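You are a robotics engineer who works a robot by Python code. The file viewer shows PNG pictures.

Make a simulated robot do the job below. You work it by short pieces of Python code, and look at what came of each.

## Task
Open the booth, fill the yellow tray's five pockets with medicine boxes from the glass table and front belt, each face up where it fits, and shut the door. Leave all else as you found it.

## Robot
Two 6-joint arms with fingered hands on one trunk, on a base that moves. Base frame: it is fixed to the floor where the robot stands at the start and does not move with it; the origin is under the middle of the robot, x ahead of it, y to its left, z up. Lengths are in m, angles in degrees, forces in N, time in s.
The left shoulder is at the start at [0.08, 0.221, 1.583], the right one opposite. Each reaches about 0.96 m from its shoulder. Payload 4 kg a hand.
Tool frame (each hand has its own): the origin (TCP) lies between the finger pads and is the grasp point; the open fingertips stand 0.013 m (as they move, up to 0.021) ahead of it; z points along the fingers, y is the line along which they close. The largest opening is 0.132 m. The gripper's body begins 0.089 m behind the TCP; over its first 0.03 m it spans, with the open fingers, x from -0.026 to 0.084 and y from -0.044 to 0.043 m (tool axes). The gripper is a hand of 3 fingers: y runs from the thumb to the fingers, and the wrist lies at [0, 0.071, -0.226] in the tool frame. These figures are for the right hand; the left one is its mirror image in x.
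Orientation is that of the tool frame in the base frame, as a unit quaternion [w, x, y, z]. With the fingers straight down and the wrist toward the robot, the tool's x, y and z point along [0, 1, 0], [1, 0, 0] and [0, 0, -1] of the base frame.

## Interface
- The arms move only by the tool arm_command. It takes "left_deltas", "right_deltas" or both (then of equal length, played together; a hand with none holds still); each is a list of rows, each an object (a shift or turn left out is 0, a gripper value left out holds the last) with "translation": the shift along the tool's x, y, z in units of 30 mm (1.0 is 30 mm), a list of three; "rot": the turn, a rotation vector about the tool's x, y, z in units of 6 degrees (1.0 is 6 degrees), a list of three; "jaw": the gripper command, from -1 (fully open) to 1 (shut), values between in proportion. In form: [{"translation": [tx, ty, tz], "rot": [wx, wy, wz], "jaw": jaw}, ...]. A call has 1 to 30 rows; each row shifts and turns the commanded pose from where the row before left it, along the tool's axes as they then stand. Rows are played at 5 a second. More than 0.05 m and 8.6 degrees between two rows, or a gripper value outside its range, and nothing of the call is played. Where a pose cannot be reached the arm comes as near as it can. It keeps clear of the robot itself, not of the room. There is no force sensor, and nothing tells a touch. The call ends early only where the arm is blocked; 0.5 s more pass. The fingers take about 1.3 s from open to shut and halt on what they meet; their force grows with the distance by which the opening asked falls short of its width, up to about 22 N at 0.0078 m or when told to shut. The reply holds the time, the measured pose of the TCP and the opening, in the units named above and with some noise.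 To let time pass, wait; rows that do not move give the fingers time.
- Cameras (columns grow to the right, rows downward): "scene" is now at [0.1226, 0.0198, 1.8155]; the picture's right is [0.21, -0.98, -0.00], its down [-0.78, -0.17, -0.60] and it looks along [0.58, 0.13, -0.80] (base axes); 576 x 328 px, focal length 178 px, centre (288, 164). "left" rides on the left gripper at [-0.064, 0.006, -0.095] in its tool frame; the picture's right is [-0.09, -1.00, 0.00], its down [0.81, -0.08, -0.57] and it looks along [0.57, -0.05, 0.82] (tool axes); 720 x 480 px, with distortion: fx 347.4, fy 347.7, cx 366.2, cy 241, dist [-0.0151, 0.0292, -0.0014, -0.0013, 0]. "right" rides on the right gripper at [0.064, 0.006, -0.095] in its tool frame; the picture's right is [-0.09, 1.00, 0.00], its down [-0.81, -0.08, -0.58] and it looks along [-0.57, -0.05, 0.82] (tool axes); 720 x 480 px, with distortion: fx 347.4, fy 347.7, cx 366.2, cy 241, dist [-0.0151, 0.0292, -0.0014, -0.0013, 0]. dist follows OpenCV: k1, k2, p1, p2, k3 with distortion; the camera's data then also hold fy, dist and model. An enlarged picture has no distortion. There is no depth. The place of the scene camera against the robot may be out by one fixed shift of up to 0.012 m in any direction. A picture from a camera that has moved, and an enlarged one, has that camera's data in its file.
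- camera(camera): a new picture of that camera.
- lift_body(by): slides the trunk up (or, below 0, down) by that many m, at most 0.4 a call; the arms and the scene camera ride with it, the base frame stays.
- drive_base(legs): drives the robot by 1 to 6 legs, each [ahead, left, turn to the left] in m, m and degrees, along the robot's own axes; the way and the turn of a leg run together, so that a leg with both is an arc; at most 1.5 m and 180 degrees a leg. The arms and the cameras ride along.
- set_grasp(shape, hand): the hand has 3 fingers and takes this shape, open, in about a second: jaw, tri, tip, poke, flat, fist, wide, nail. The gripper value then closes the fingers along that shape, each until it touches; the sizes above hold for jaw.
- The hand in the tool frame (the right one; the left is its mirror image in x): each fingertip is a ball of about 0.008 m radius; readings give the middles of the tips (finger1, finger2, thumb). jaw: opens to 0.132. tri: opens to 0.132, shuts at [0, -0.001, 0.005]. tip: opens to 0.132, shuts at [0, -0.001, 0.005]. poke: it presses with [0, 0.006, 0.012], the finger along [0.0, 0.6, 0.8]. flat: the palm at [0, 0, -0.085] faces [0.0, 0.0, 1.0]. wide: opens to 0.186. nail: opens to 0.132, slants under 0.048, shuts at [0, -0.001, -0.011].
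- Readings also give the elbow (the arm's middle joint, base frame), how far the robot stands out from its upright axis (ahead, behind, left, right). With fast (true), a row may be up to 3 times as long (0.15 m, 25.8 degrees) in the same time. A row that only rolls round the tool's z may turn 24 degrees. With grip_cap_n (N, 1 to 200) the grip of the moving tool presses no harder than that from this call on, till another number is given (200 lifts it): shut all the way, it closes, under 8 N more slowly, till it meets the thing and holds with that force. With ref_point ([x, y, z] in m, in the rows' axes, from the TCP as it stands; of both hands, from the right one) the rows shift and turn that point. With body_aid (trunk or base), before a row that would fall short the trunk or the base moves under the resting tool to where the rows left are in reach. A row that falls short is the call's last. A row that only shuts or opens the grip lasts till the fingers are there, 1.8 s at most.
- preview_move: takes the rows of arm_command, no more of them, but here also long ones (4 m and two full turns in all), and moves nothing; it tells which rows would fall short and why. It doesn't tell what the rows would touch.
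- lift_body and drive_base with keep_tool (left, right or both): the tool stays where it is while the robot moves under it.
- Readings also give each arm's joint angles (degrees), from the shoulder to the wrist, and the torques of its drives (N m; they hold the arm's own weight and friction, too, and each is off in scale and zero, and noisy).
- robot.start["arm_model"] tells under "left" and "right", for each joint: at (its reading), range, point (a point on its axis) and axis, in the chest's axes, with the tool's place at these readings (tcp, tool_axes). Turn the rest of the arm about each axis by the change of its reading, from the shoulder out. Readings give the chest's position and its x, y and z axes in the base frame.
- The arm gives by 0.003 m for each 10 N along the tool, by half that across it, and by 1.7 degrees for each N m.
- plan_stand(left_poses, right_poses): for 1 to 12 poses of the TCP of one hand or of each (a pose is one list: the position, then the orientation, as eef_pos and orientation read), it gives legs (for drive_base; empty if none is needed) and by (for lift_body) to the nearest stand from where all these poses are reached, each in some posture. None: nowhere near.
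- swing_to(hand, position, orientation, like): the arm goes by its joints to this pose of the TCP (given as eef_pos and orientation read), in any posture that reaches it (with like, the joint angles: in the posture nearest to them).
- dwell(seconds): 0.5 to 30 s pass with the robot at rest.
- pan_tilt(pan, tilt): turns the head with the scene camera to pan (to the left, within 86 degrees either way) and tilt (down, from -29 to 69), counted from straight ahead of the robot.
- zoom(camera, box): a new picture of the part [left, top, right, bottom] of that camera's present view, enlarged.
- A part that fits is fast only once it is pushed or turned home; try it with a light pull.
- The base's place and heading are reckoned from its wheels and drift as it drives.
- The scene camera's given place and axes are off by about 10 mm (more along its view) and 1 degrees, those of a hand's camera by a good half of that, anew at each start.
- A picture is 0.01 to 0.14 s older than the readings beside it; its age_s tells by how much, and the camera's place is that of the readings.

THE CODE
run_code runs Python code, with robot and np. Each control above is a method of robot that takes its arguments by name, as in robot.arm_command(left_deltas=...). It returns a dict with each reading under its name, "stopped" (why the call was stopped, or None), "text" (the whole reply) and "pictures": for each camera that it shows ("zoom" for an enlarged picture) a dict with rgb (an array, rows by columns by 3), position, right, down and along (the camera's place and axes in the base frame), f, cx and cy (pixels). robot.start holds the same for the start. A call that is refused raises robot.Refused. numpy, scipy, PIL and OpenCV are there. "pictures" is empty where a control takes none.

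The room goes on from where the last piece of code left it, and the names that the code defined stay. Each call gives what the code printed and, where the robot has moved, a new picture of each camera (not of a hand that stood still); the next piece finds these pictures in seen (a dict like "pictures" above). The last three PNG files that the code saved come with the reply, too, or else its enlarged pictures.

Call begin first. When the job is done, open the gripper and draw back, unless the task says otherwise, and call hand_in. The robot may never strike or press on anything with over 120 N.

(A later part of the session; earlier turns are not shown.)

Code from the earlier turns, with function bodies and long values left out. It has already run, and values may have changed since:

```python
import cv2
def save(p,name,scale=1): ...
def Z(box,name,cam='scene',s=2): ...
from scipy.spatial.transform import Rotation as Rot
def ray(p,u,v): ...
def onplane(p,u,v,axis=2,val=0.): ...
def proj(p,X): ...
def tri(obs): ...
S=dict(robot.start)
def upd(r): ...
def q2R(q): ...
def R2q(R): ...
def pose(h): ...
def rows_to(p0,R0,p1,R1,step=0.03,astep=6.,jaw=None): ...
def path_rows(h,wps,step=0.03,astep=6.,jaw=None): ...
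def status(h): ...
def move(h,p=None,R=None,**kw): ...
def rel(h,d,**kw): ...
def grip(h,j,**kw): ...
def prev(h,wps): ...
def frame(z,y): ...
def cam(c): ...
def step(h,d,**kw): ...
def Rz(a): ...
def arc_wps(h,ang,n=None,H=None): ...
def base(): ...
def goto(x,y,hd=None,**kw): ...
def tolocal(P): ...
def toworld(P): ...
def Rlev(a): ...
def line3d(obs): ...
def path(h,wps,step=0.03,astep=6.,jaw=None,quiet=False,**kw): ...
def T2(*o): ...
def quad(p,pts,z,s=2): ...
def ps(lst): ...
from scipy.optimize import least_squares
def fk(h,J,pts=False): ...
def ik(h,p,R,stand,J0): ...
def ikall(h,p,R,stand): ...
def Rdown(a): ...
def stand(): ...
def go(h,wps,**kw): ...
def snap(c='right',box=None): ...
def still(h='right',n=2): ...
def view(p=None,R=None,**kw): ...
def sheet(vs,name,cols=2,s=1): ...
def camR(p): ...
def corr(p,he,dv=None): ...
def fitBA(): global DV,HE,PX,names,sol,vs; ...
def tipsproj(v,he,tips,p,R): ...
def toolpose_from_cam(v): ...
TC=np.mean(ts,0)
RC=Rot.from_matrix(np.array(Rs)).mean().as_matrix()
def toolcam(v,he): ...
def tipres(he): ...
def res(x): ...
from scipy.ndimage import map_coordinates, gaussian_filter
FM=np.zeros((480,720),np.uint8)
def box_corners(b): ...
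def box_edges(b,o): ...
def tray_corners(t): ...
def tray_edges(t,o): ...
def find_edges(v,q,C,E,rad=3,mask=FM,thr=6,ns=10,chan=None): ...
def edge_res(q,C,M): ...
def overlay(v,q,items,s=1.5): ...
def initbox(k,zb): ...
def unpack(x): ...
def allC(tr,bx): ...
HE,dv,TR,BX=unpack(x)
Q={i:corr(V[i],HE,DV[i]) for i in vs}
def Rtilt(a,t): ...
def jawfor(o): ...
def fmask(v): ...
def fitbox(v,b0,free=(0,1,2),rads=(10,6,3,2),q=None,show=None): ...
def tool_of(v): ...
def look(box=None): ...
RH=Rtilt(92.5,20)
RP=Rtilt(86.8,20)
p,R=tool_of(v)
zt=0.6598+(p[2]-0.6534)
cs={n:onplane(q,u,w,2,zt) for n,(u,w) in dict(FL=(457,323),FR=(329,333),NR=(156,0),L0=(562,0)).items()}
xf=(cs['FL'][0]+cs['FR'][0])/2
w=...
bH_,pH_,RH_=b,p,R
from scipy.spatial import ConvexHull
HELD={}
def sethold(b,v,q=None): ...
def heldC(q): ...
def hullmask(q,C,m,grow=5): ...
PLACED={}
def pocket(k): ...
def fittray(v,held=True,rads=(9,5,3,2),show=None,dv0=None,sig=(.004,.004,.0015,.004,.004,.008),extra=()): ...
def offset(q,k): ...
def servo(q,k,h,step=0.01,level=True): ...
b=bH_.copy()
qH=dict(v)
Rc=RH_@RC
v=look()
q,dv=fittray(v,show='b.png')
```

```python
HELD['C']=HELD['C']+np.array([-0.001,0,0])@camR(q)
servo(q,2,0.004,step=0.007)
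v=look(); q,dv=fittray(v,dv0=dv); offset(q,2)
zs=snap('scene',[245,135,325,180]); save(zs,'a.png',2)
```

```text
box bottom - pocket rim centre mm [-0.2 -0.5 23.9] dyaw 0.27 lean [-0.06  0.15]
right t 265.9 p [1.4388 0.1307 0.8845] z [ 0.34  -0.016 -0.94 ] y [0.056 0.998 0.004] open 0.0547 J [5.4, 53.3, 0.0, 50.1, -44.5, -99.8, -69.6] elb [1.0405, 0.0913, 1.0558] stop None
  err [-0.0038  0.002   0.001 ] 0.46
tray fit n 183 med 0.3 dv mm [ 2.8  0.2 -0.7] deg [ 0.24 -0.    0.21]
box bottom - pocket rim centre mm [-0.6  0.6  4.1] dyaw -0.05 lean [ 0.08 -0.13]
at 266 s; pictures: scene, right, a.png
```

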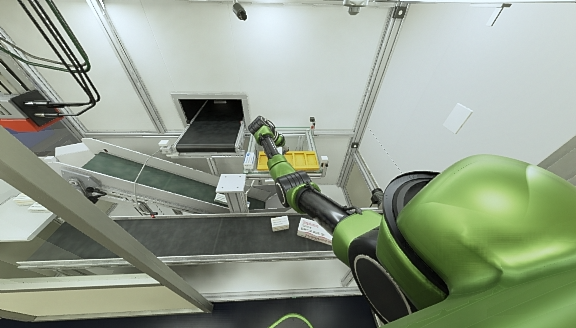

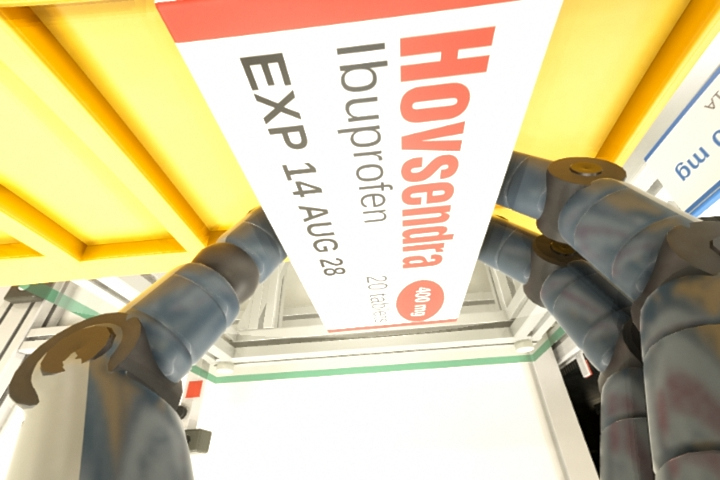

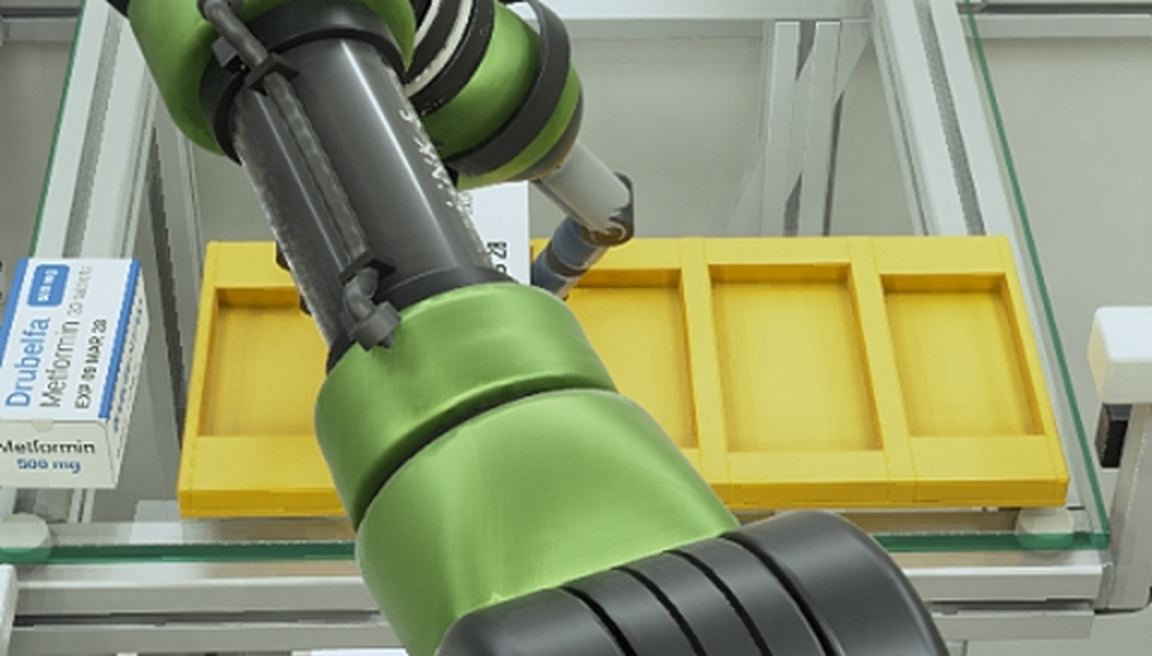

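```python
def heldshift(v0,v1):
    q=corr(v0,HE); C=heldC(q); m=np.zeros((480,720),np.uint8); uv=np.clip(proj(q,C[:4]),-2000,2000).astype(np.int32); cv2.fillPoly(m,[uv],255); m=cv2.erode(m,np.ones((9,9),np.uint8)); m[fmask(v0)>0]=0
    a=cv2.cvtColor(v0['rgb'],cv2.COLOR_RGB2GRAY); b=cv2.cvtColor(v1['rgb'],cv2.COLOR_RGB2GRAY)
    P=cv2.goodFeaturesToTrack(a,80,0.05,6,mask=m)
    P1,st,_=cv2.calcOpticalFlowPyrLK(a,b,P,None,winSize=(21,21)); d=(P1-P)[st[:,0]==1,0]
    print('held shift px med',np.median(d,0).round(2),'p90',np.percentile(np.linalg.norm(d,axis=1),90).round(2)); return np.percentile(np.linalg.norm(d,axis=1),80)
v0=v
servo(q,2,-0.004,step=0.003)
v=look(); q,dv=fittray(v,dv0=dv); offset(q,2); sh_=heldshift(v0,v)
if sh_<1.5:
    servo(q,2,-0.0095,step=0.003)
    v=look(); q,dv=fittray(v,dv0=dv); offset(q,2); heldshift(v0,v); print(S['right_joint torques'])
```

```text
box bottom - pocket rim centre mm [-0.6  0.6  4.1] dyaw -0.05 lean [ 0.08 -0.13]
right t 268.1 p [1.4402 0.1289 0.877 ] z [ 0.338 -0.017 -0.941] y [0.053 0.999 0.001] open 0.0547 J [5.5, 53.2, 0.0, 48.9, -44.4, -98.9, -68.8] elb [1.0418, 0.0874, 1.0561] stop None
  err [-0.0024  0.0002  0.0015] 0.34
tray fit n 158 med 0.21 dv mm [ 3.1 -0.2 -1.5] deg [0.28 0.11 0.08]
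box bottom - pocket rim centre mm [ 1.2  0.3 -3.3] dyaw -0.3 lean [ 0.18 -0.17]
held shift px med [-5.68  0.7 ] p90 8.12
at 269 s; pictures: scene, right
```

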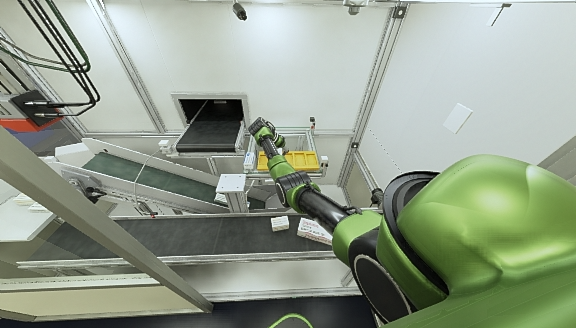

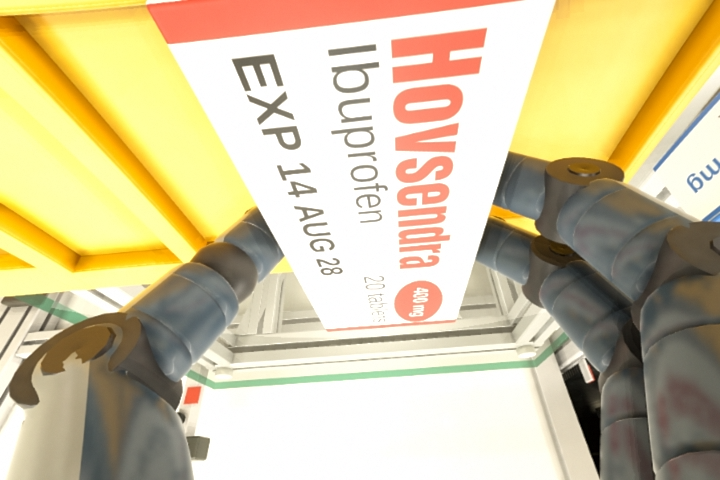

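```python
print(v0['S']['right_fingertips'],v0['S']['right_opening'],v0['S']['right_joint torques']); print(S['right_fingertips'],S['right_opening'],S['right_joint torques'])
v1=v; v=look(); heldshift(v1,v)
a=v0['rgb'].astype(int); b=v['rgb'].astype(int)
save({'rgb':np.stack([a.mean(2),b.mean(2),b.mean(2)],2).astype(np.uint8)},'a.png',2)
pl_,Rl_=pose('left'); print(pl_, S['left_joint angles'])
```

```text
[[0.0123, 0.0363, 0.0054], [-0.012, 0.0357, 0.005], [-0.0005, -0.0351, 0.0044]] 0.0547 [0.22, 22.4, -0.66, 8.16, -0.56, 0.2, 0.06]
[[0.0122, 0.0351, 0.0048], [-0.0126, 0.0345, 0.005], [-0.0007, -0.0357, 0.0042]] 0.0548 [0.21, 22.41, -0.68, 8.13, -0.58, 0.19, 0.07]
held shift px med [-0.29  0.02] p90 0.54
[0.4405 0.6862 0.5154] [84.5, 6.1, 0.0, 66.2, -4.3, -112.1, -6.7]
at 269 s; pictures: scene, a.png
```

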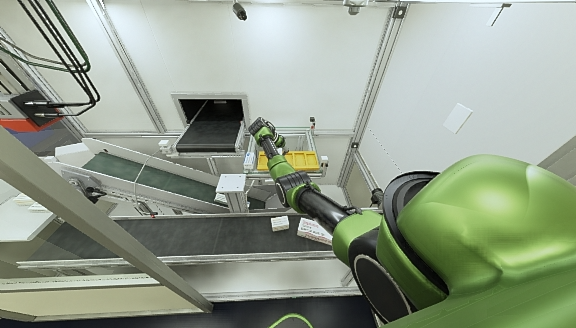

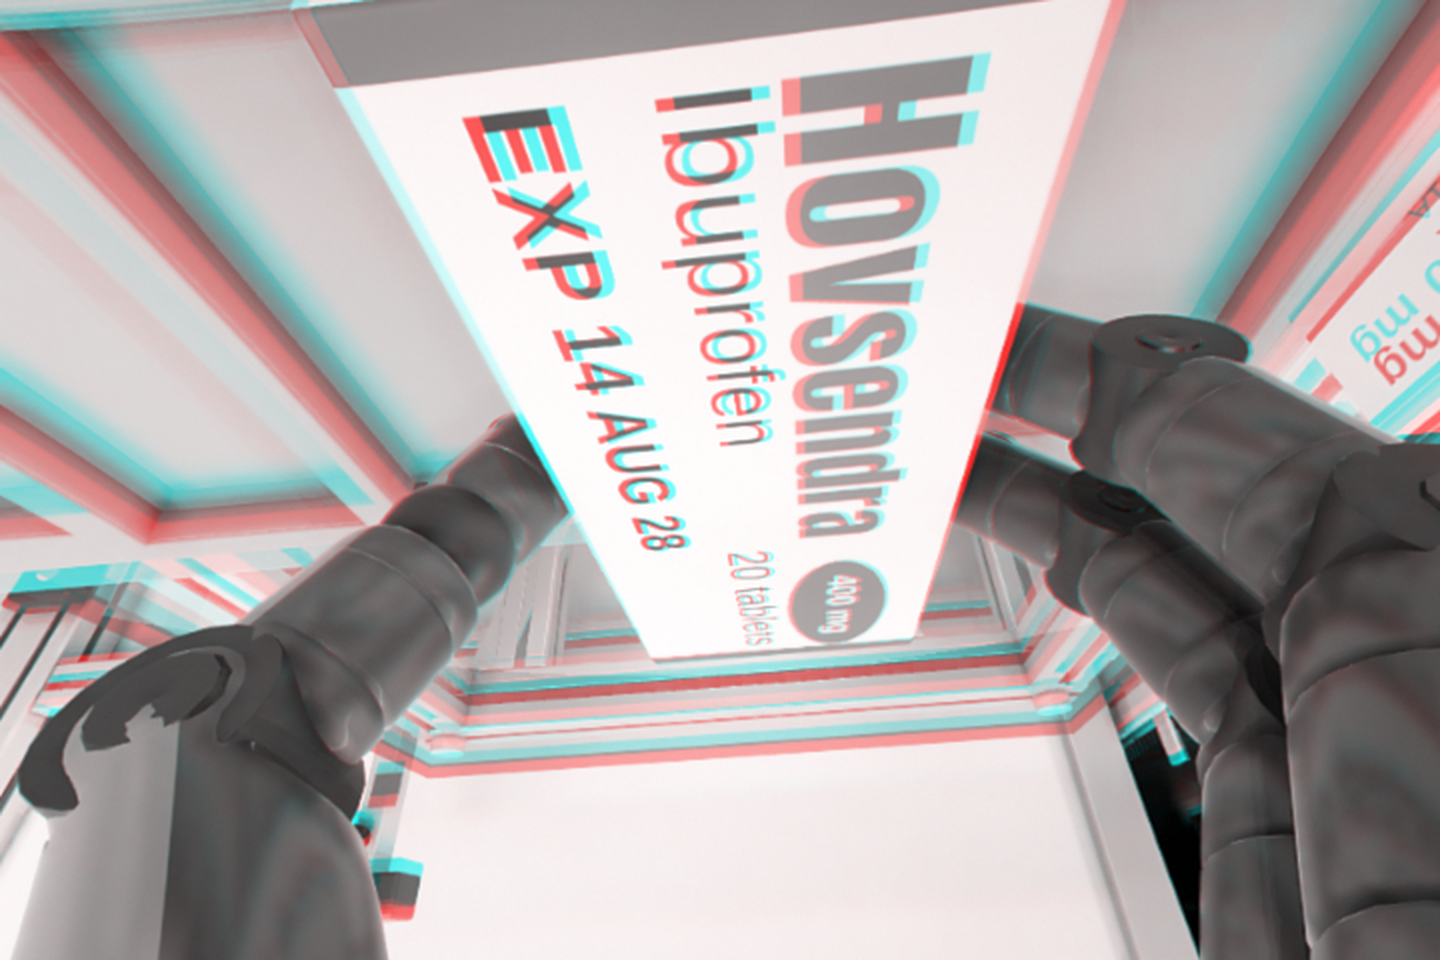

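```python
v0=v; q,dv=fittray(v,dv0=dv)
HELD['C']=HELD['C']+np.array([0,-0.0012,0])@camR(q)
servo(q,2,-0.0095,step=0.003)
v=look(); q,dv=fittray(v,dv0=dv); offset(q,2); heldshift(v0,v); print(S['right_joint torques'],S['right_fingertips'])
```

```text
tray fit n 173 med 0.22 dv mm [ 2.1  0.  -1.5] deg [0.2  0.08 0.24]
box bottom - pocket rim centre mm [ 0.2 -0.7 -3.1] dyaw -0.16 lean [ 0.15 -0.09]
right t 270.0 p [1.4403 0.1301 0.8721] z [ 0.34  -0.018 -0.94 ] y [0.056 0.998 0.002] open 0.0548 J [5.4, 53.1, 0.0, 48.4, -44.3, -98.3, -68.2] elb [1.0405, 0.0905, 1.0565] stop None
  err [-0.0023  0.0002  0.0021] 0.5
tray fit n 173 med 0.27 dv mm [ 3.1  0.7 -1.7] deg [ 0.1  -0.03  0.15]
box bottom - pocket rim centre mm [-0.6 -0.4 -8.7] dyaw -0.18 lean [0.05 0.03]
held shift px med [ 0.5  -1.02] p90 2.22
[0.2, 21.75, -0.62, 7.7, -0.51, 0.06, 0.0] [[0.0122, 0.0351, 0.0048], [-0.0126, 0.0345, 0.005], [-0.0007, -0.0357, 0.0042]]
at 270 s; pictures: scene, right
```

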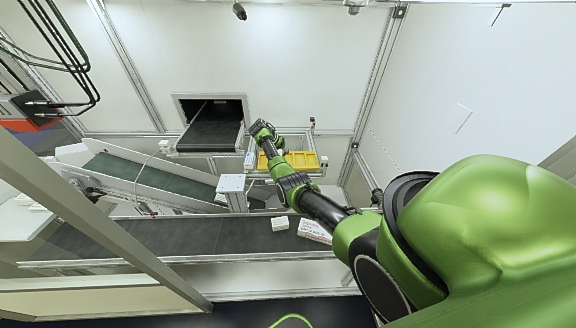

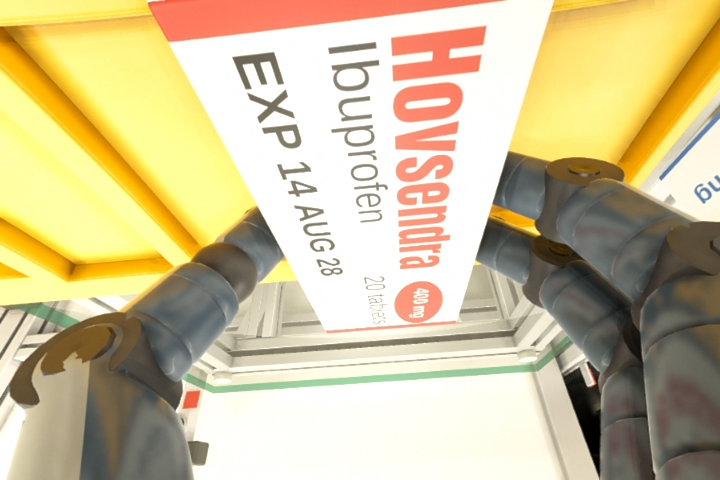

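```python
def release(o,up=0.06):
    grip('right',jawfor(o)); p,R=pose('right'); path('right',[(p+[0,0,up],None)],step=0.012)
release(0.076,0.05)
go('right',[([1.33,0.09,0.93],Rtilt(100,15))])
v=look(); save(v,'b.png',1.5)
pk=pocket(2); b=np.array([pk[0],pk[1],TR[2],0.1335,0.0595,0.833,0.042]); PLACED['H']=b
q,dv=fittray(v,held=False); PLACED['H']=fitbox(v,b,q=q,free=(0,1,2),rads=(5,3,2),show='a.png'); print(pk,np.degrees(TR[2]))
```

```text
right opening 0.0751 None
right t 273.2 p [1.439  0.1288 0.9214] z [ 0.34 -0.02 -0.94] y [ 0.057  0.998 -0.   ] open 0.0754 J [5.5, 54.7, 0.0, 53.6, -45.2, -103.1, -73.2] elb [1.0445, 0.0911, 1.0647] stop None
  err [-0.0011 -0.0012 -0.0006] 0.26
right t 274.6 p [1.3312 0.0908 0.93  ] z [ 0.26   0.048 -0.964] y [-0.183  0.983 -0.001] open 0.0754 J [7.2, 36.2, 0.0, 91.4, -45.0, -110.7, -100.4] elb [0.9774, 0.0575, 0.973] stop None
  err [0.0012 0.0008 0.    ] 0.64
tray fit n 402 med 0.25 dv mm [ 1.1  0.2 -0.7] deg [0.09 0.2  0.06]
fit n 65 med 0.52 xy [1.4447 0.1318] yaw -1.6 [133.5  59.5 833.   42. ]
[1.4427 0.1291 0.8439] -3.196088733364961
at 275 s; pictures: scene, right, b.png, a.png
```

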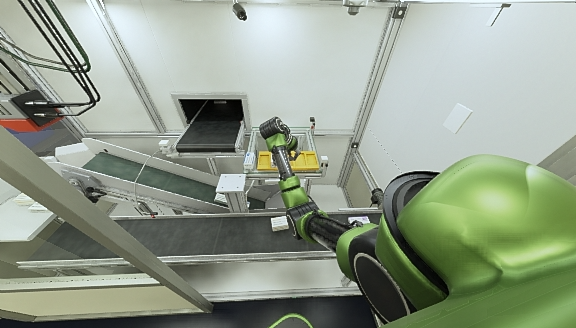

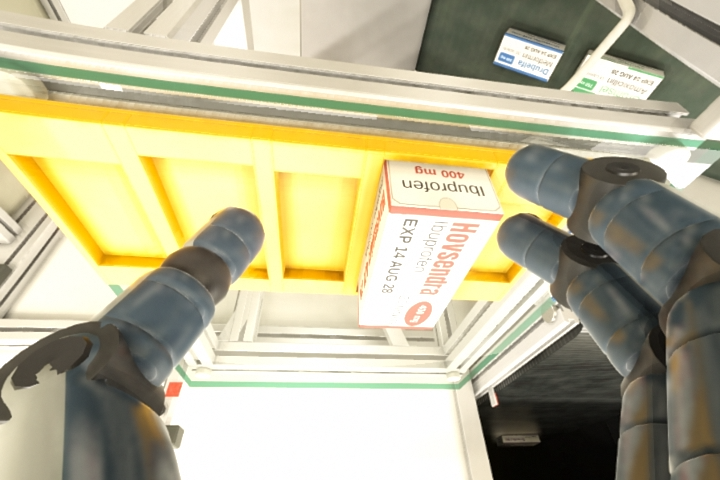

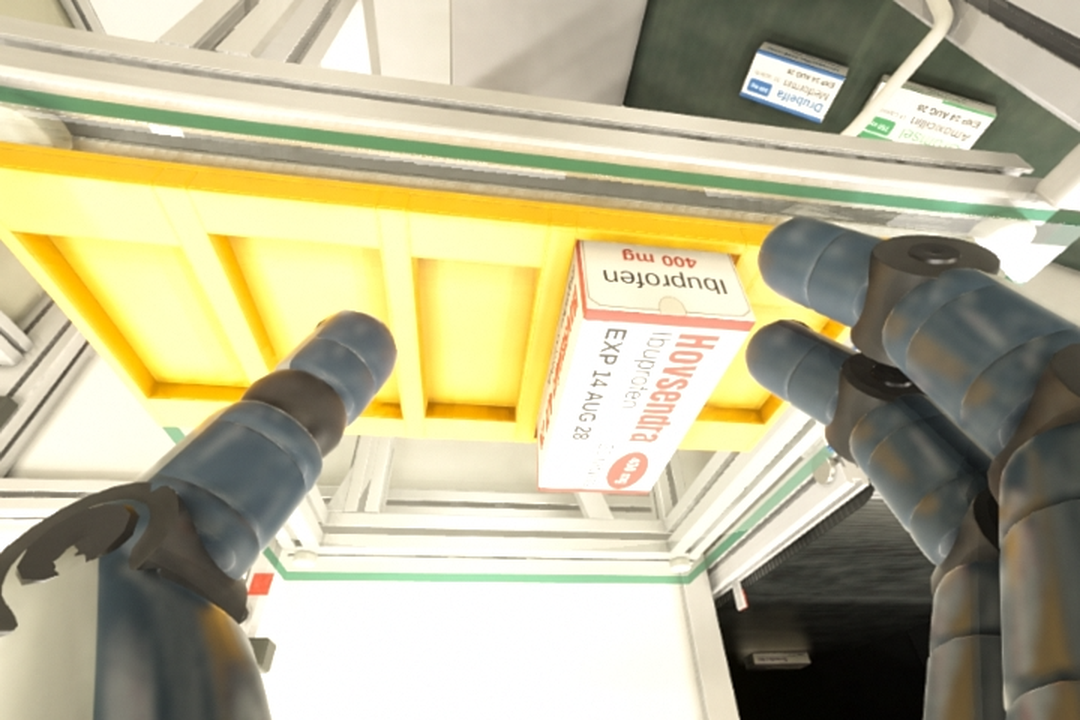

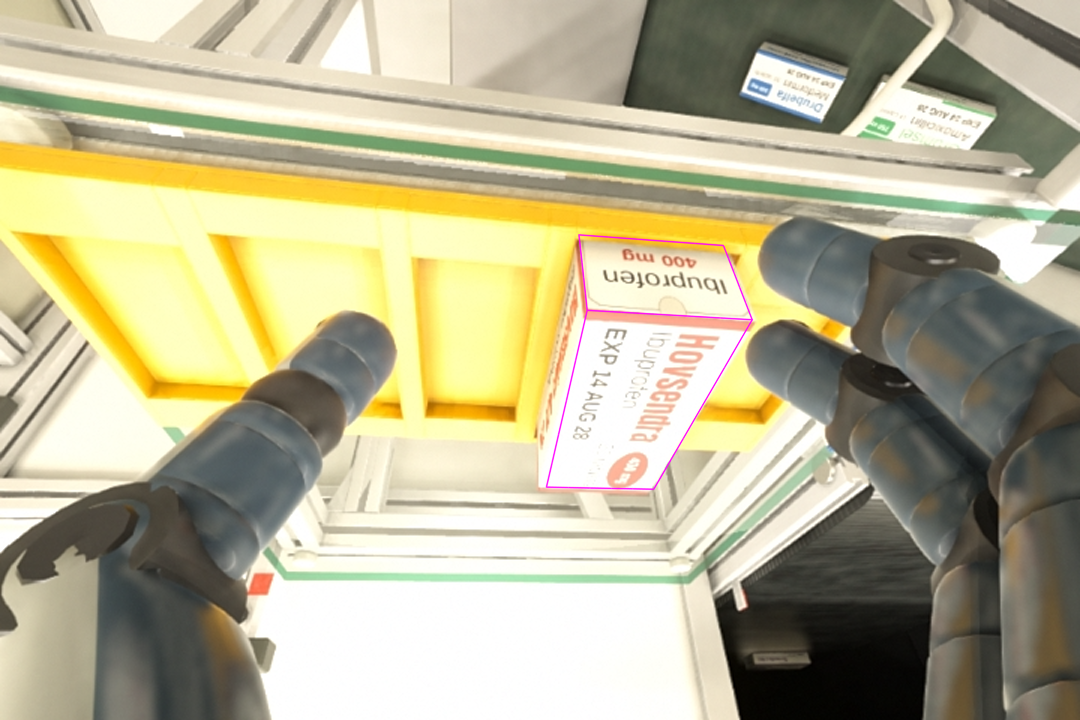

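```python
z=snap('right',[330,140,530,340]); save(z,'a.png',1.5)
print('pedestal corner',onplane(Q[2],625,30,2,0.825),onplane(Q[2],518,203,2,0.825))
print('lamp',T2((Q[7],344,395,1),(Q[8],462,405,1),(Q[11],510,437,1)),T2((Q[7],206,362,1),(Q[11],408,410,1)))
st=stand()
for cz in (1.25,1.33):
  for n,p,R in (('W hover',[1.162,0.129,0.72],Rdown(96.2)),('W pick',[1.162,0.129,0.657],Rdown(96.2)),('up',[1.16,0.1,0.8],Rdown(140)),('up2',[1.2,0.1,0.93],Rdown(160)),('hov',[1.447,0.199,0.93],Rdown(176.8))):
    J,e=ik('right',p,R,(st[0],st[1],st[2],cz),[20,30,0,70,-35,-80,-120]); print(cz,n,J.round(0),round(e,4))
```

```text
pedestal corner [1.2453 0.2968 0.825 ] [1.3574 0.2931 0.825 ]
lamp (array([1.5233, 0.2071, 0.5957]), array([0.0021, 0.0035, 0.0015])) (array([ 1.5258, -0.0149,  0.5838]), array([0.0069, 0.0069]))
1.25 W hover [  -3.   14.    0.   90.  -41. -115.  -83.] 0.0
1.25 W pick [  -3.   14.    0.   80.  -39. -107.  -76.] 0.0
1.25 up [   1.    8.    0.  112.  -36.  -98. -129.] 0.0
1.25 up2 [   5.   22.    0.  118.  -25. -106. -155.] 0.0
1.25 hov [   6.   59.    0.   49.  -15.  -70. -158.] 0.0
1.33 W hover [  -3.   14.    0.   77.  -38. -104.  -74.] 0.0
1.33 W pick [ -3.  16.   0.  63. -37. -95. -67.] 0.0
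1.33 up [   1.    4.    0.  103.  -35.  -88. -121.] 0.0
1.33 up2 [   5.   14.    0.  114.  -24.  -94. -150.] 0.0
1.33 hov [   6.   56.    0.   40.  -16.  -60. -154.] 0.0
at 275 s; pictures: a.png
```

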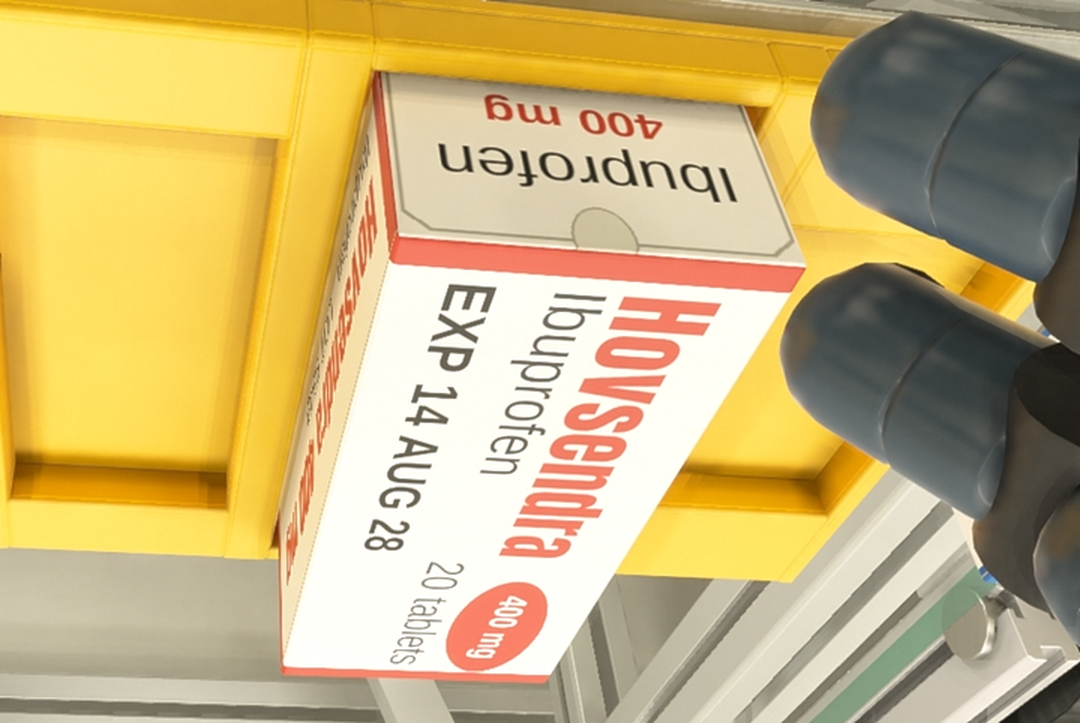

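```python
PLACED['H']=np.array([pk[0],pk[1]-0.001,TR[2],0.1335,0.060,0.833,0.042])
upd(robot.lift_body(by=0.04)); status('right')
RW=Rdown(96.2)
go('right',[([1.20,0.10,0.92],Rtilt(120,15)),([1.16,0.12,0.80],Rtilt(105,10)),([1.150,0.128,0.715],RW)],jaw=jawfor(0.108),step=0.025)
v=look(); b=fitbox(v,BX['W'],free=(0,1,2,3,4),rads=(6,3,2),show='a.png')
```

```text
right t 276.1 p [1.3305 0.0893 0.9691] z [ 0.258  0.048 -0.965] y [-0.183  0.983 -0.   ] open 0.0754 J [7.1, 36.4, 0.0, 91.4, -45.1, -110.9, -100.6] elb [0.9788, 0.0589, 1.008] stop None
right t 280.6 p [1.1498 0.1312 0.7164] z [-0.002 -0.    -1.   ] y [-0.102  0.995  0.   ] open 0.1088 J [-3.4, 12.2, 0.0, 86.4, -39.6, -110.8, -78.4] elb [0.8382, 0.0395, 0.9306] stop None
  err [-0.0002  0.0032  0.0014] 0.37
fit n 98 med 0.3 xy [1.1623 0.1286] yaw 96.0 [ 85.2  50.2 617.8  44.1]
at 281 s; pictures: scene, right, left, a.png
```

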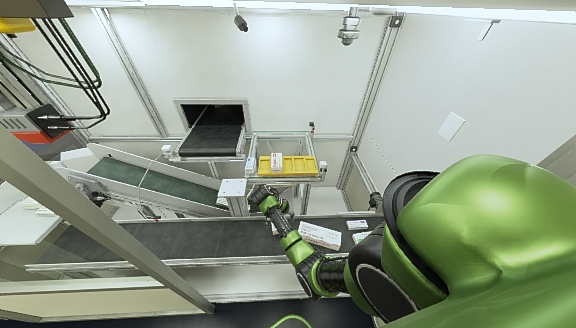

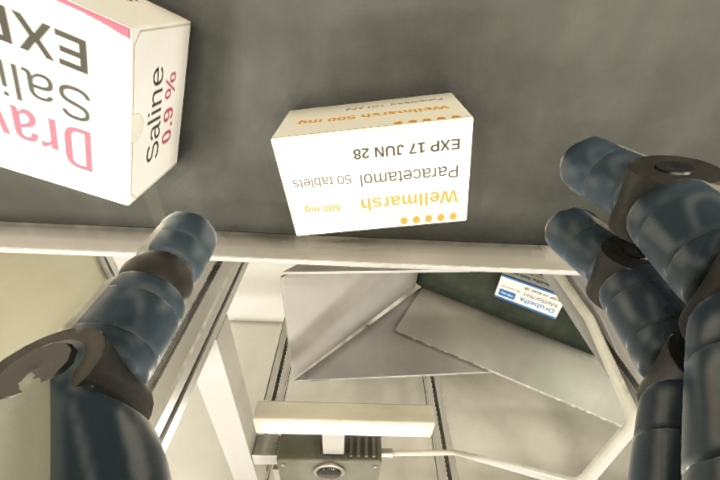

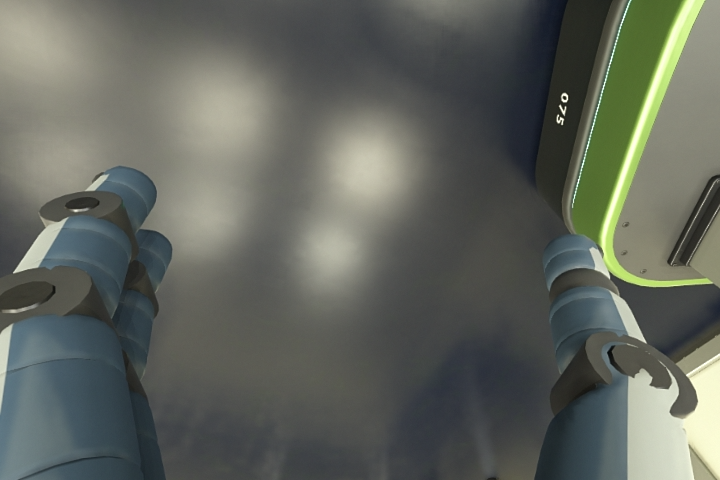

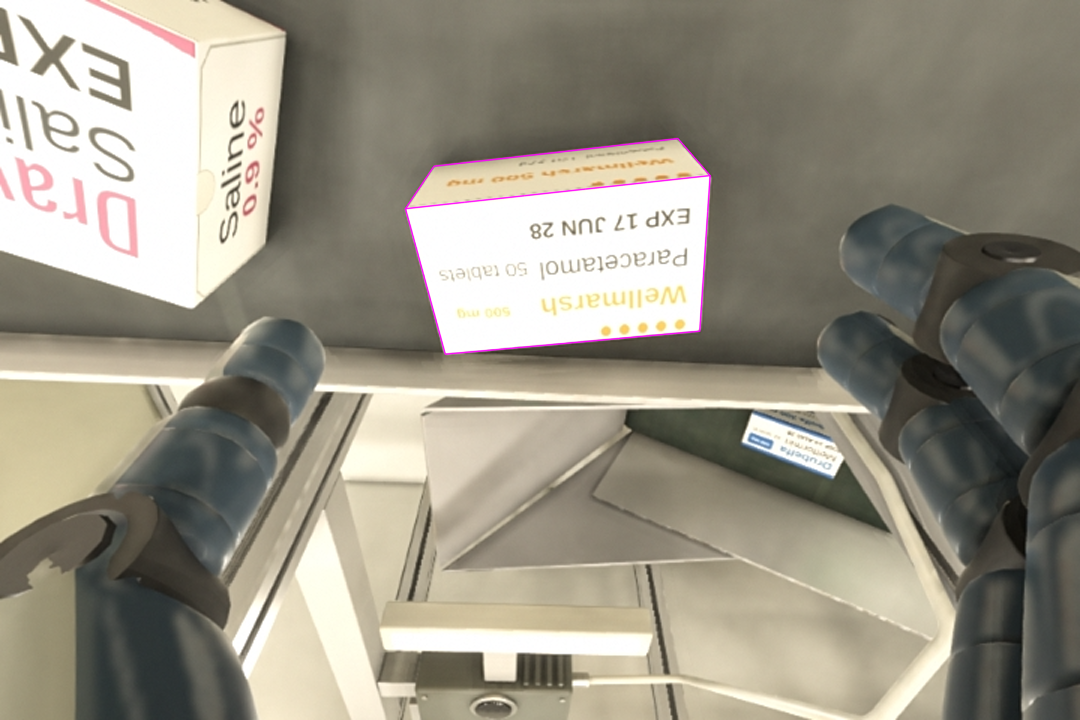

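```python
def pick(b,a,depth,name):
    R=Rdown(a); top=b[5]+b[6]; tgt=np.array([b[0],b[1],top-depth+0.005])
    path('right',[([b[0],b[1],top+0.025],R)],step=0.012,astep=3,quiet=True)
    v=look(); b=fitbox(v,b,rads=(8,4,2)); tgt[:2]=b[:2]
    path('right',[(tgt,R)],step=0.008)
    grip('right',1,grip_cap_n=10); print(S['right_fingertips'])
    upd(robot.dwell(seconds=0.5))
    v=look(); b=fitbox(v,b,free=(0,1,2),rads=(14,8,4,2),show=name); sethold(b,v)
    return v,b
BX['W']=b; vW,b=pick(b,96.0,0.012,'a.png')
```

```text
fit n 98 med 0.26 xy [1.1615 0.1298] yaw 96.0 [ 85.2  50.2 617.8  44.1]
right t 284.0 p [1.1623 0.1303 0.6534] z [-0.002 -0.    -1.   ] y [-0.102  0.995  0.   ] open 0.1088 J [-2.7, 14.4, 0.0, 73.0, -37.7, -101.6, -71.6] elb [0.8515, 0.0433, 0.934] stop None
  err [ 0.0008  0.0005 -0.0015] 0.19
right opening 0.0798 None
[[0.0121, 0.0478, 0.0052], [-0.0119, 0.0481, 0.0048], [-0.0001, -0.049, 0.0039]]
fit n 57 med 0.51 xy [1.1622 0.1293] yaw 95.9 [ 85.2  50.2 617.8  44.1]
at 287 s; pictures: scene, right, a.png
```

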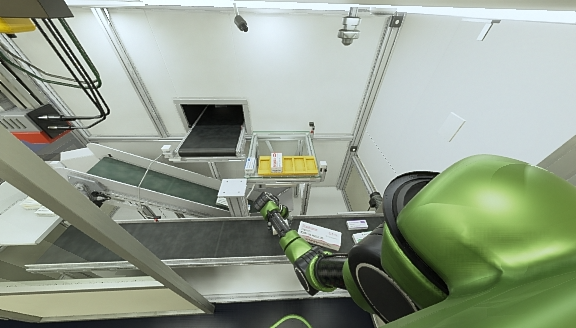

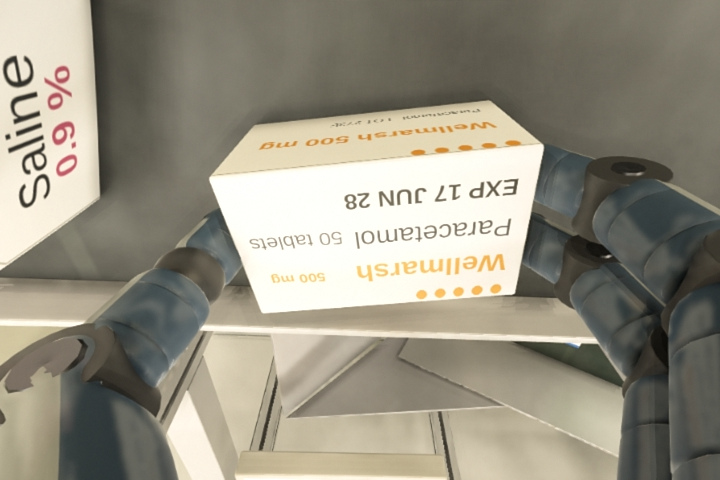

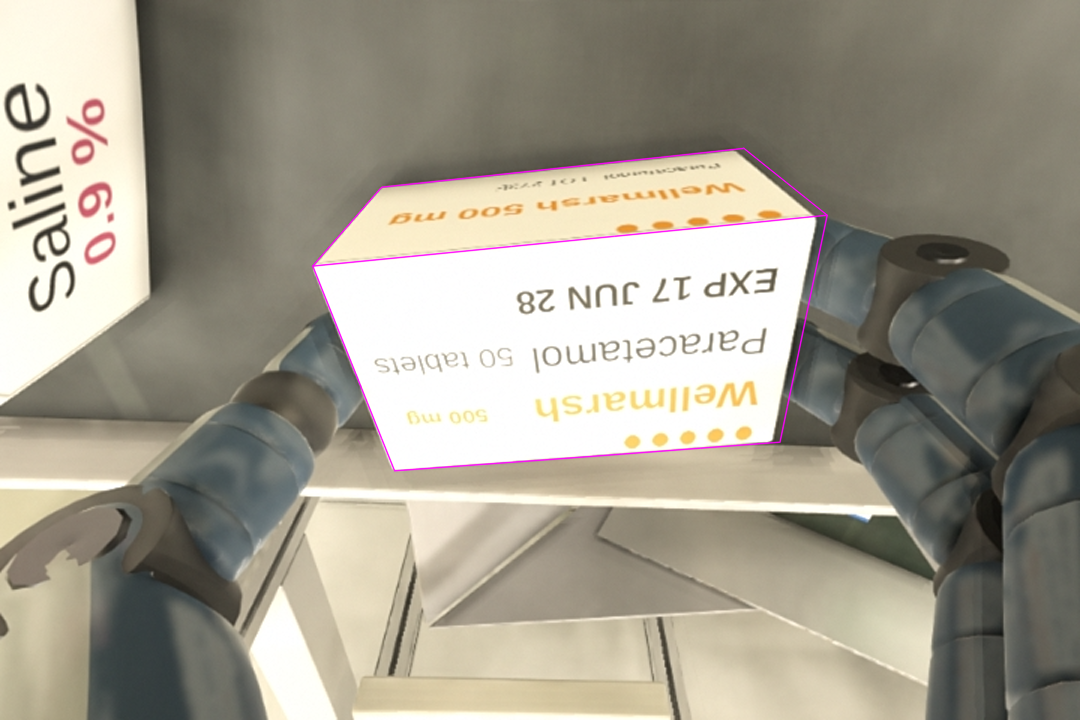

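```python
b=fitbox(vW,b,free=(0,1,2,3,4,6),rads=(8,4,2)); sethold(b,vW)
p,R=pose('right'); pk=pocket(1); AT=180+np.degrees(TR[2])
ok=go('right',[(p+[0,0,0.035],None),([1.16,0.125,0.80],Rdown(135)),([1.21,0.13,0.935],Rdown(158)),([1.36,0.18,0.935],Rdown(170)),([pk[0],pk[1],0.925],Rdown(AT))],step=0.022,astep=5)
v=look(); heldshift(vW,v); q,dv=fittray(v,show='a.png',extra=[BX['B']]); offset(q,1);
```

```text
fit n 77 med 0.24 xy [1.1626 0.1282] yaw 96.0 [ 83.5  50.4 617.8  43.5]
right t 293.4 p [1.4447 0.2009 0.9252] z [-0.004 -0.001 -1.   ] y [-0.998  0.055  0.004] open 0.0792 J [5.6, 56.0, 0.0, 47.7, -15.3, -66.7, -156.4] elb [1.0517, 0.092, 1.11] stop None
  err [-0.0019  0.0015  0.0002] 0.26
held shift px med [-0.28  0.24] p90 46.86
tray fit n 32 med 0.17 dv mm [ 2.   0.3 -1.1] deg [-0.01 -0.01  0.06]
box bottom - pocket rim centre mm [ 0.9  0.7 44.7] dyaw -0.03 lean [ 0.24 -0.08]
at 294 s; pictures: scene, right, a.png
```

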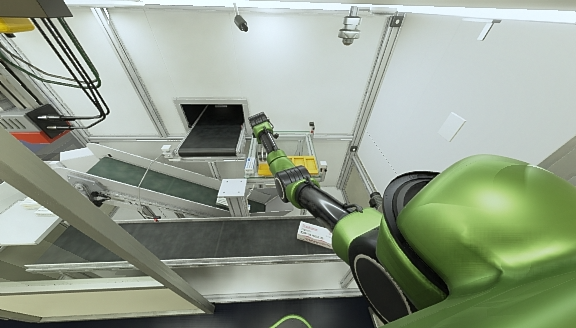

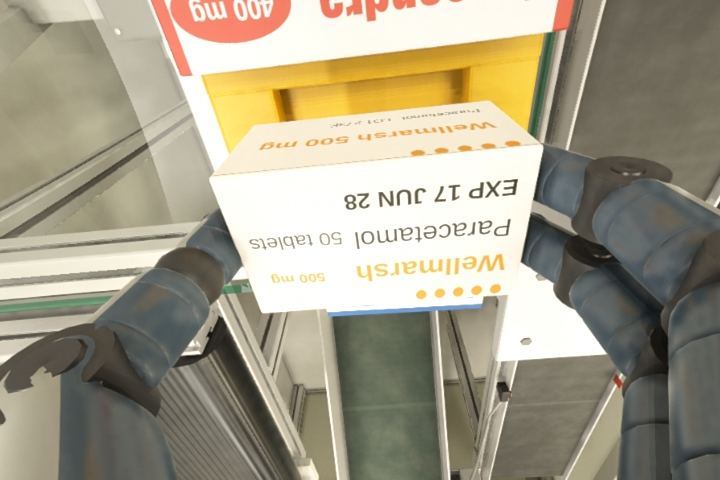

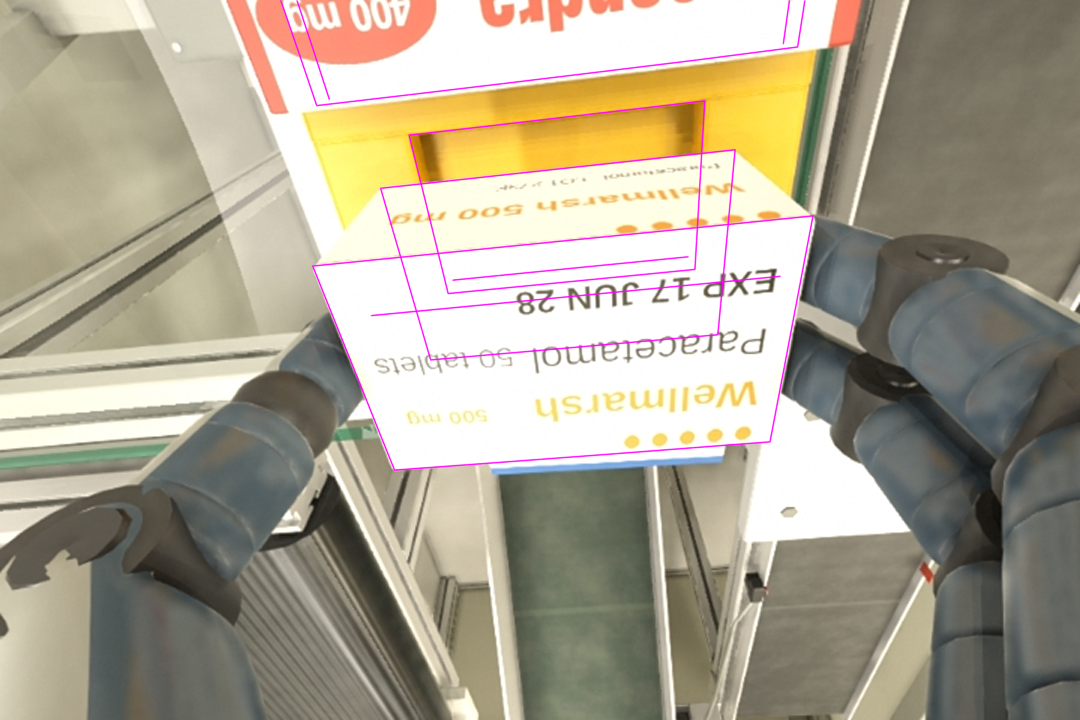

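```python
def find_edges(v,q,C,E,rad=3,mask=FM,thr=6,ns=10,chan=None):
    if 'sm' not in v: v['sm']=gaussian_filter(v['rgb'].astype(float),(0.7,0.7,0))
    im=v['sm']; Hh,Ww=im.shape[:2]; out=[]; ss=np.arange(-rad-0.5,rad+0.51,0.25)
    for a,b in E:
        n_=ns if np.linalg.norm(C[a]-C[b])<0.2 else 4*ns
        ts=np.linspace(0.08,0.92,n_); P=C[a]+ts[:,None]*(C[b]-C[a]); d=P-q['position']; dz=d@q['along']
        ok=(dz>0.02)&(dz>0.5*np.linalg.norm(d,axis=1))
        if ok.sum()<2: continue
        ts=ts[ok];P=P[ok]
        uv=proj(q,P); uv2=proj(q,P+0.01*(C[b]-C[a]))
        if np.linalg.norm(uv[-1]-uv[0])<6: continue
        for t,u,u2 in zip(ts,uv,uv2):
            if not(6<u[0]<Ww-6 and 6<u[1]<Hh-6) or (mask is not None and mask[int(u[1]),int(u[0])]): continue
            d=u2-u; d/=np.linalg.norm(d); n=np.array([-d[1],d[0]])
            pts=u[None,None]+ss[None,:,None]*n+np.array([-1.5,0,1.5])[:,None,None]*d
            prof=np.stack([map_coordinates(im[:,:,c],[pts[...,1],pts[...,0]],order=1,mode='nearest').mean(0) for c in range(3)],1)
            g=np.linalg.norm(prof[4:]-prof[:-4],axis=1); k=int(np.argmax(g))
            if g[k]<thr or k in(0,len(g)-1): continue
            w=np.clip(g-0.7*g[k],0,None); w[:max(0,k-5)]=0; w[k+6:]=0
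            out.append((a,b,t,u+n*(w@ss[2:-2]/w.sum()),n))
    if not out: return None
    return tuple(np.array(z) for z in zip(*out))
def overlay(v,q,items,s=1.5):
    im=cv2.resize(v['rgb'],None,fx=s,fy=s,interpolation=cv2.INTER_CUBIC)
    for (C,E),col in zip(items,[(255,0,255),(0,160,255)]+[(255,0,255)]*9):
        for a,b in E:
            P=C[a]+np.linspace(0,1,30)[:,None]*(C[b]-C[a]); d=P-q['position']; dz=d@q['along']; P=P[(dz>0.02)&(dz>0.5*np.linalg.norm(d,axis=1))]
            if len(P)<2: continue
            uv=(proj(q,P)+0.5)*s-0.5
            if np.abs(uv).max()<20000: cv2.polylines(im,[(uv*16).astype(np.int32)],False,col,1,cv2.LINE_AA,4)
    return im
def heldshift(v0,v1):
    q=corr(v0,HE); C=heldC(q); m=np.zeros((480,720),np.uint8); uv=np.clip(proj(q,C[:4]),-2000,2000).astype(np.int32); cv2.fillPoly(m,[uv],255); m=cv2.erode(m,np.ones((31,31),np.uint8)); m[fmask(v0)>0]=0
    def g(v):
        a=v['rgb'].min(2).astype(np.float32); a=a-cv2.GaussianBlur(a,(0,0),6); return np.clip(128+a*40/(a[m>0].std()+1),0,255).astype(np.uint8)
    a,b=g(v0),g(v1); P=cv2.goodFeaturesToTrack(a,60,0.1,6,mask=m)
    P1,st,_=cv2.calcOpticalFlowPyrLK(a,b,P,None,winSize=(21,21),maxLevel=1); d=(P1-P)[st[:,0]==1,0]
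    print('held shift px med',np.median(d,0).round(2),'p80',np.percentile(np.linalg.norm(d,axis=1),80).round(2)); return np.percentile(np.linalg.norm(d,axis=1),80)
q,dv=fittray(v,extra=[BX['B']]); servo(q,1,0.004,step=0.008)
v=look(); heldshift(vW,v); q,dv=fittray(v,dv0=dv,show='a.png',extra=[BX['B']]); offset(q,1);
```

```text
tray fit n 58 med 0.33 dv mm [2.  0.  0.2] deg [ 0.01 -0.02  0.08]
box bottom - pocket rim centre mm [ 0.9  0.5 46. ] dyaw -0.01 lean [ 0.23 -0.1 ]
right t 296.3 p [1.4448 0.1997 0.8844] z [ 0.007 -0.002 -1.   ] y [-0.998  0.055 -0.007] open 0.0792 J [5.6, 53.9, 0.0, 44.7, -16.3, -61.4, -154.7] elb [1.0436, 0.0877, 1.0984] stop None
  err [-0.0007  0.      0.001 ] 0.34
held shift px med [-0.35  0.29] p80 0.53
tray fit n 47 med 0.13 dv mm [-0.1  0.4 -0.1] deg [ 0.01 -0.    0.12]
box bottom - pocket rim centre mm [-1.2 -0.8  4.6] dyaw 0.13 lean [-0.33  0.02]
at 297 s; pictures: scene, right, a.png
```

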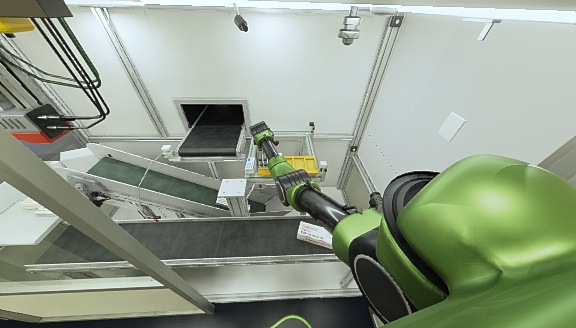

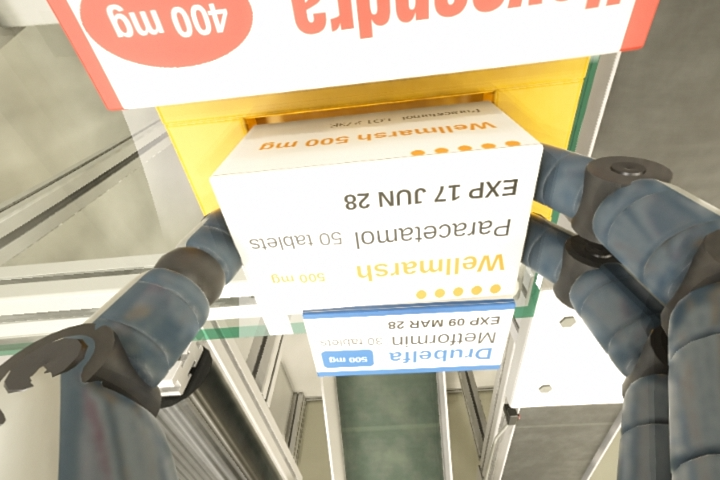

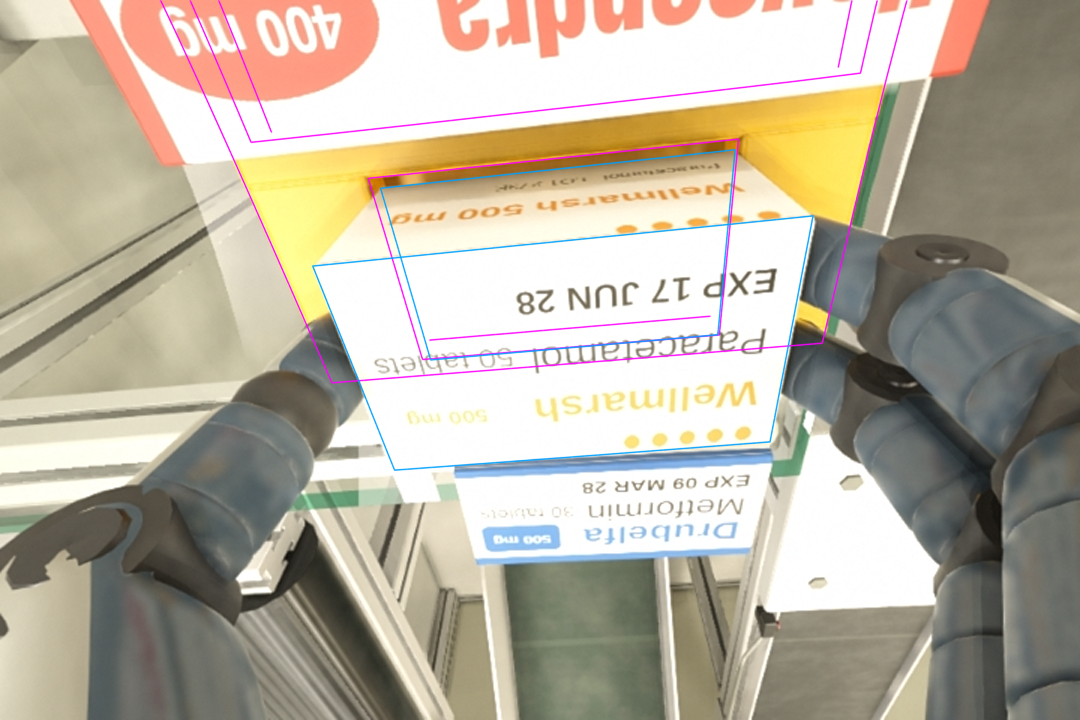

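```python
def lower(k,v0,hs,extra=()):
    global q,dv,v
    for h in hs:
        servo(q,k,h,step=0.003)
        v=look(); s_=heldshift(v0,v); q,dv=fittray(v,dv0=dv,extra=extra,show='a.png',rads=(5,3,2)); offset(q,k); print(S['right_joint torques'],S['right_fingertips'])
        if s_>3: print('shifted'); return False
    return True
lower(1,v,(-0.003,-0.009),[BX['B']])
```

```text
box bottom - pocket rim centre mm [-1.2 -0.8  4.6] dyaw 0.13 lean [-0.33  0.02]
right t 297.8 p [1.4443 0.2009 0.877 ] z [-0.004 -0.004 -1.   ] y [-0.998  0.057  0.004] open 0.0792 J [5.6, 54.9, 0.0, 41.7, -16.4, -59.9, -154.2] elb [1.0447, 0.0929, 1.1028] stop None
  err [-0.0012  0.0012  0.0006] 0.35
held shift px med [-0. -0.] p80 0.03
tray fit n 40 med 0.15 dv mm [ 1.8 -0.4 -0.4] deg [-0.   -0.01  0.07]
box bottom - pocket rim centre mm [-0.   0.8 -2.7] dyaw 0.04 lean [0.25 0.02]
[0.3, 23.1, -0.68, 8.73, -0.19, 0.5, -0.01] [[0.0122, 0.0466, 0.0055], [-0.0119, 0.0478, 0.0056], [-0.0001, -0.049, 0.0039]]
box bottom - pocket rim centre mm [-0.   0.8 -2.7] dyaw 0.04 lean [0.25 0.02]
right t 299.3 p [1.4445 0.1992 0.8716] z [ 0.004  0.004 -1.   ] y [-0.998  0.055 -0.004] open 0.0794 J [5.8, 54.3, 0.0, 42.0, -16.2, -59.0, -154.1] elb [1.0444, 0.0896, 1.0976] stop None
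  err [-0.001  -0.0005  0.0012] 0.38
held shift px med [-0.04  0.79] p80 0.9
tray fit n 20 med 0.14 dv mm [ 1.6 -0.4 -2.3] deg [-0.01 -0.01  0.09]
box bottom - pocket rim centre mm [ 1.4 -1.2 -9.3] dyaw 0.12 lean [-0.14 -0.42]
[0.3, 21.22, -0.64, 7.5, -0.17, 0.36, -0.03] [[0.0122, 0.0466, 0.0055], [-0.0119, 0.0478, 0.0056], [-0.0001, -0.049, 0.0039]]
at 300 s; pictures: scene, right, a.png
```

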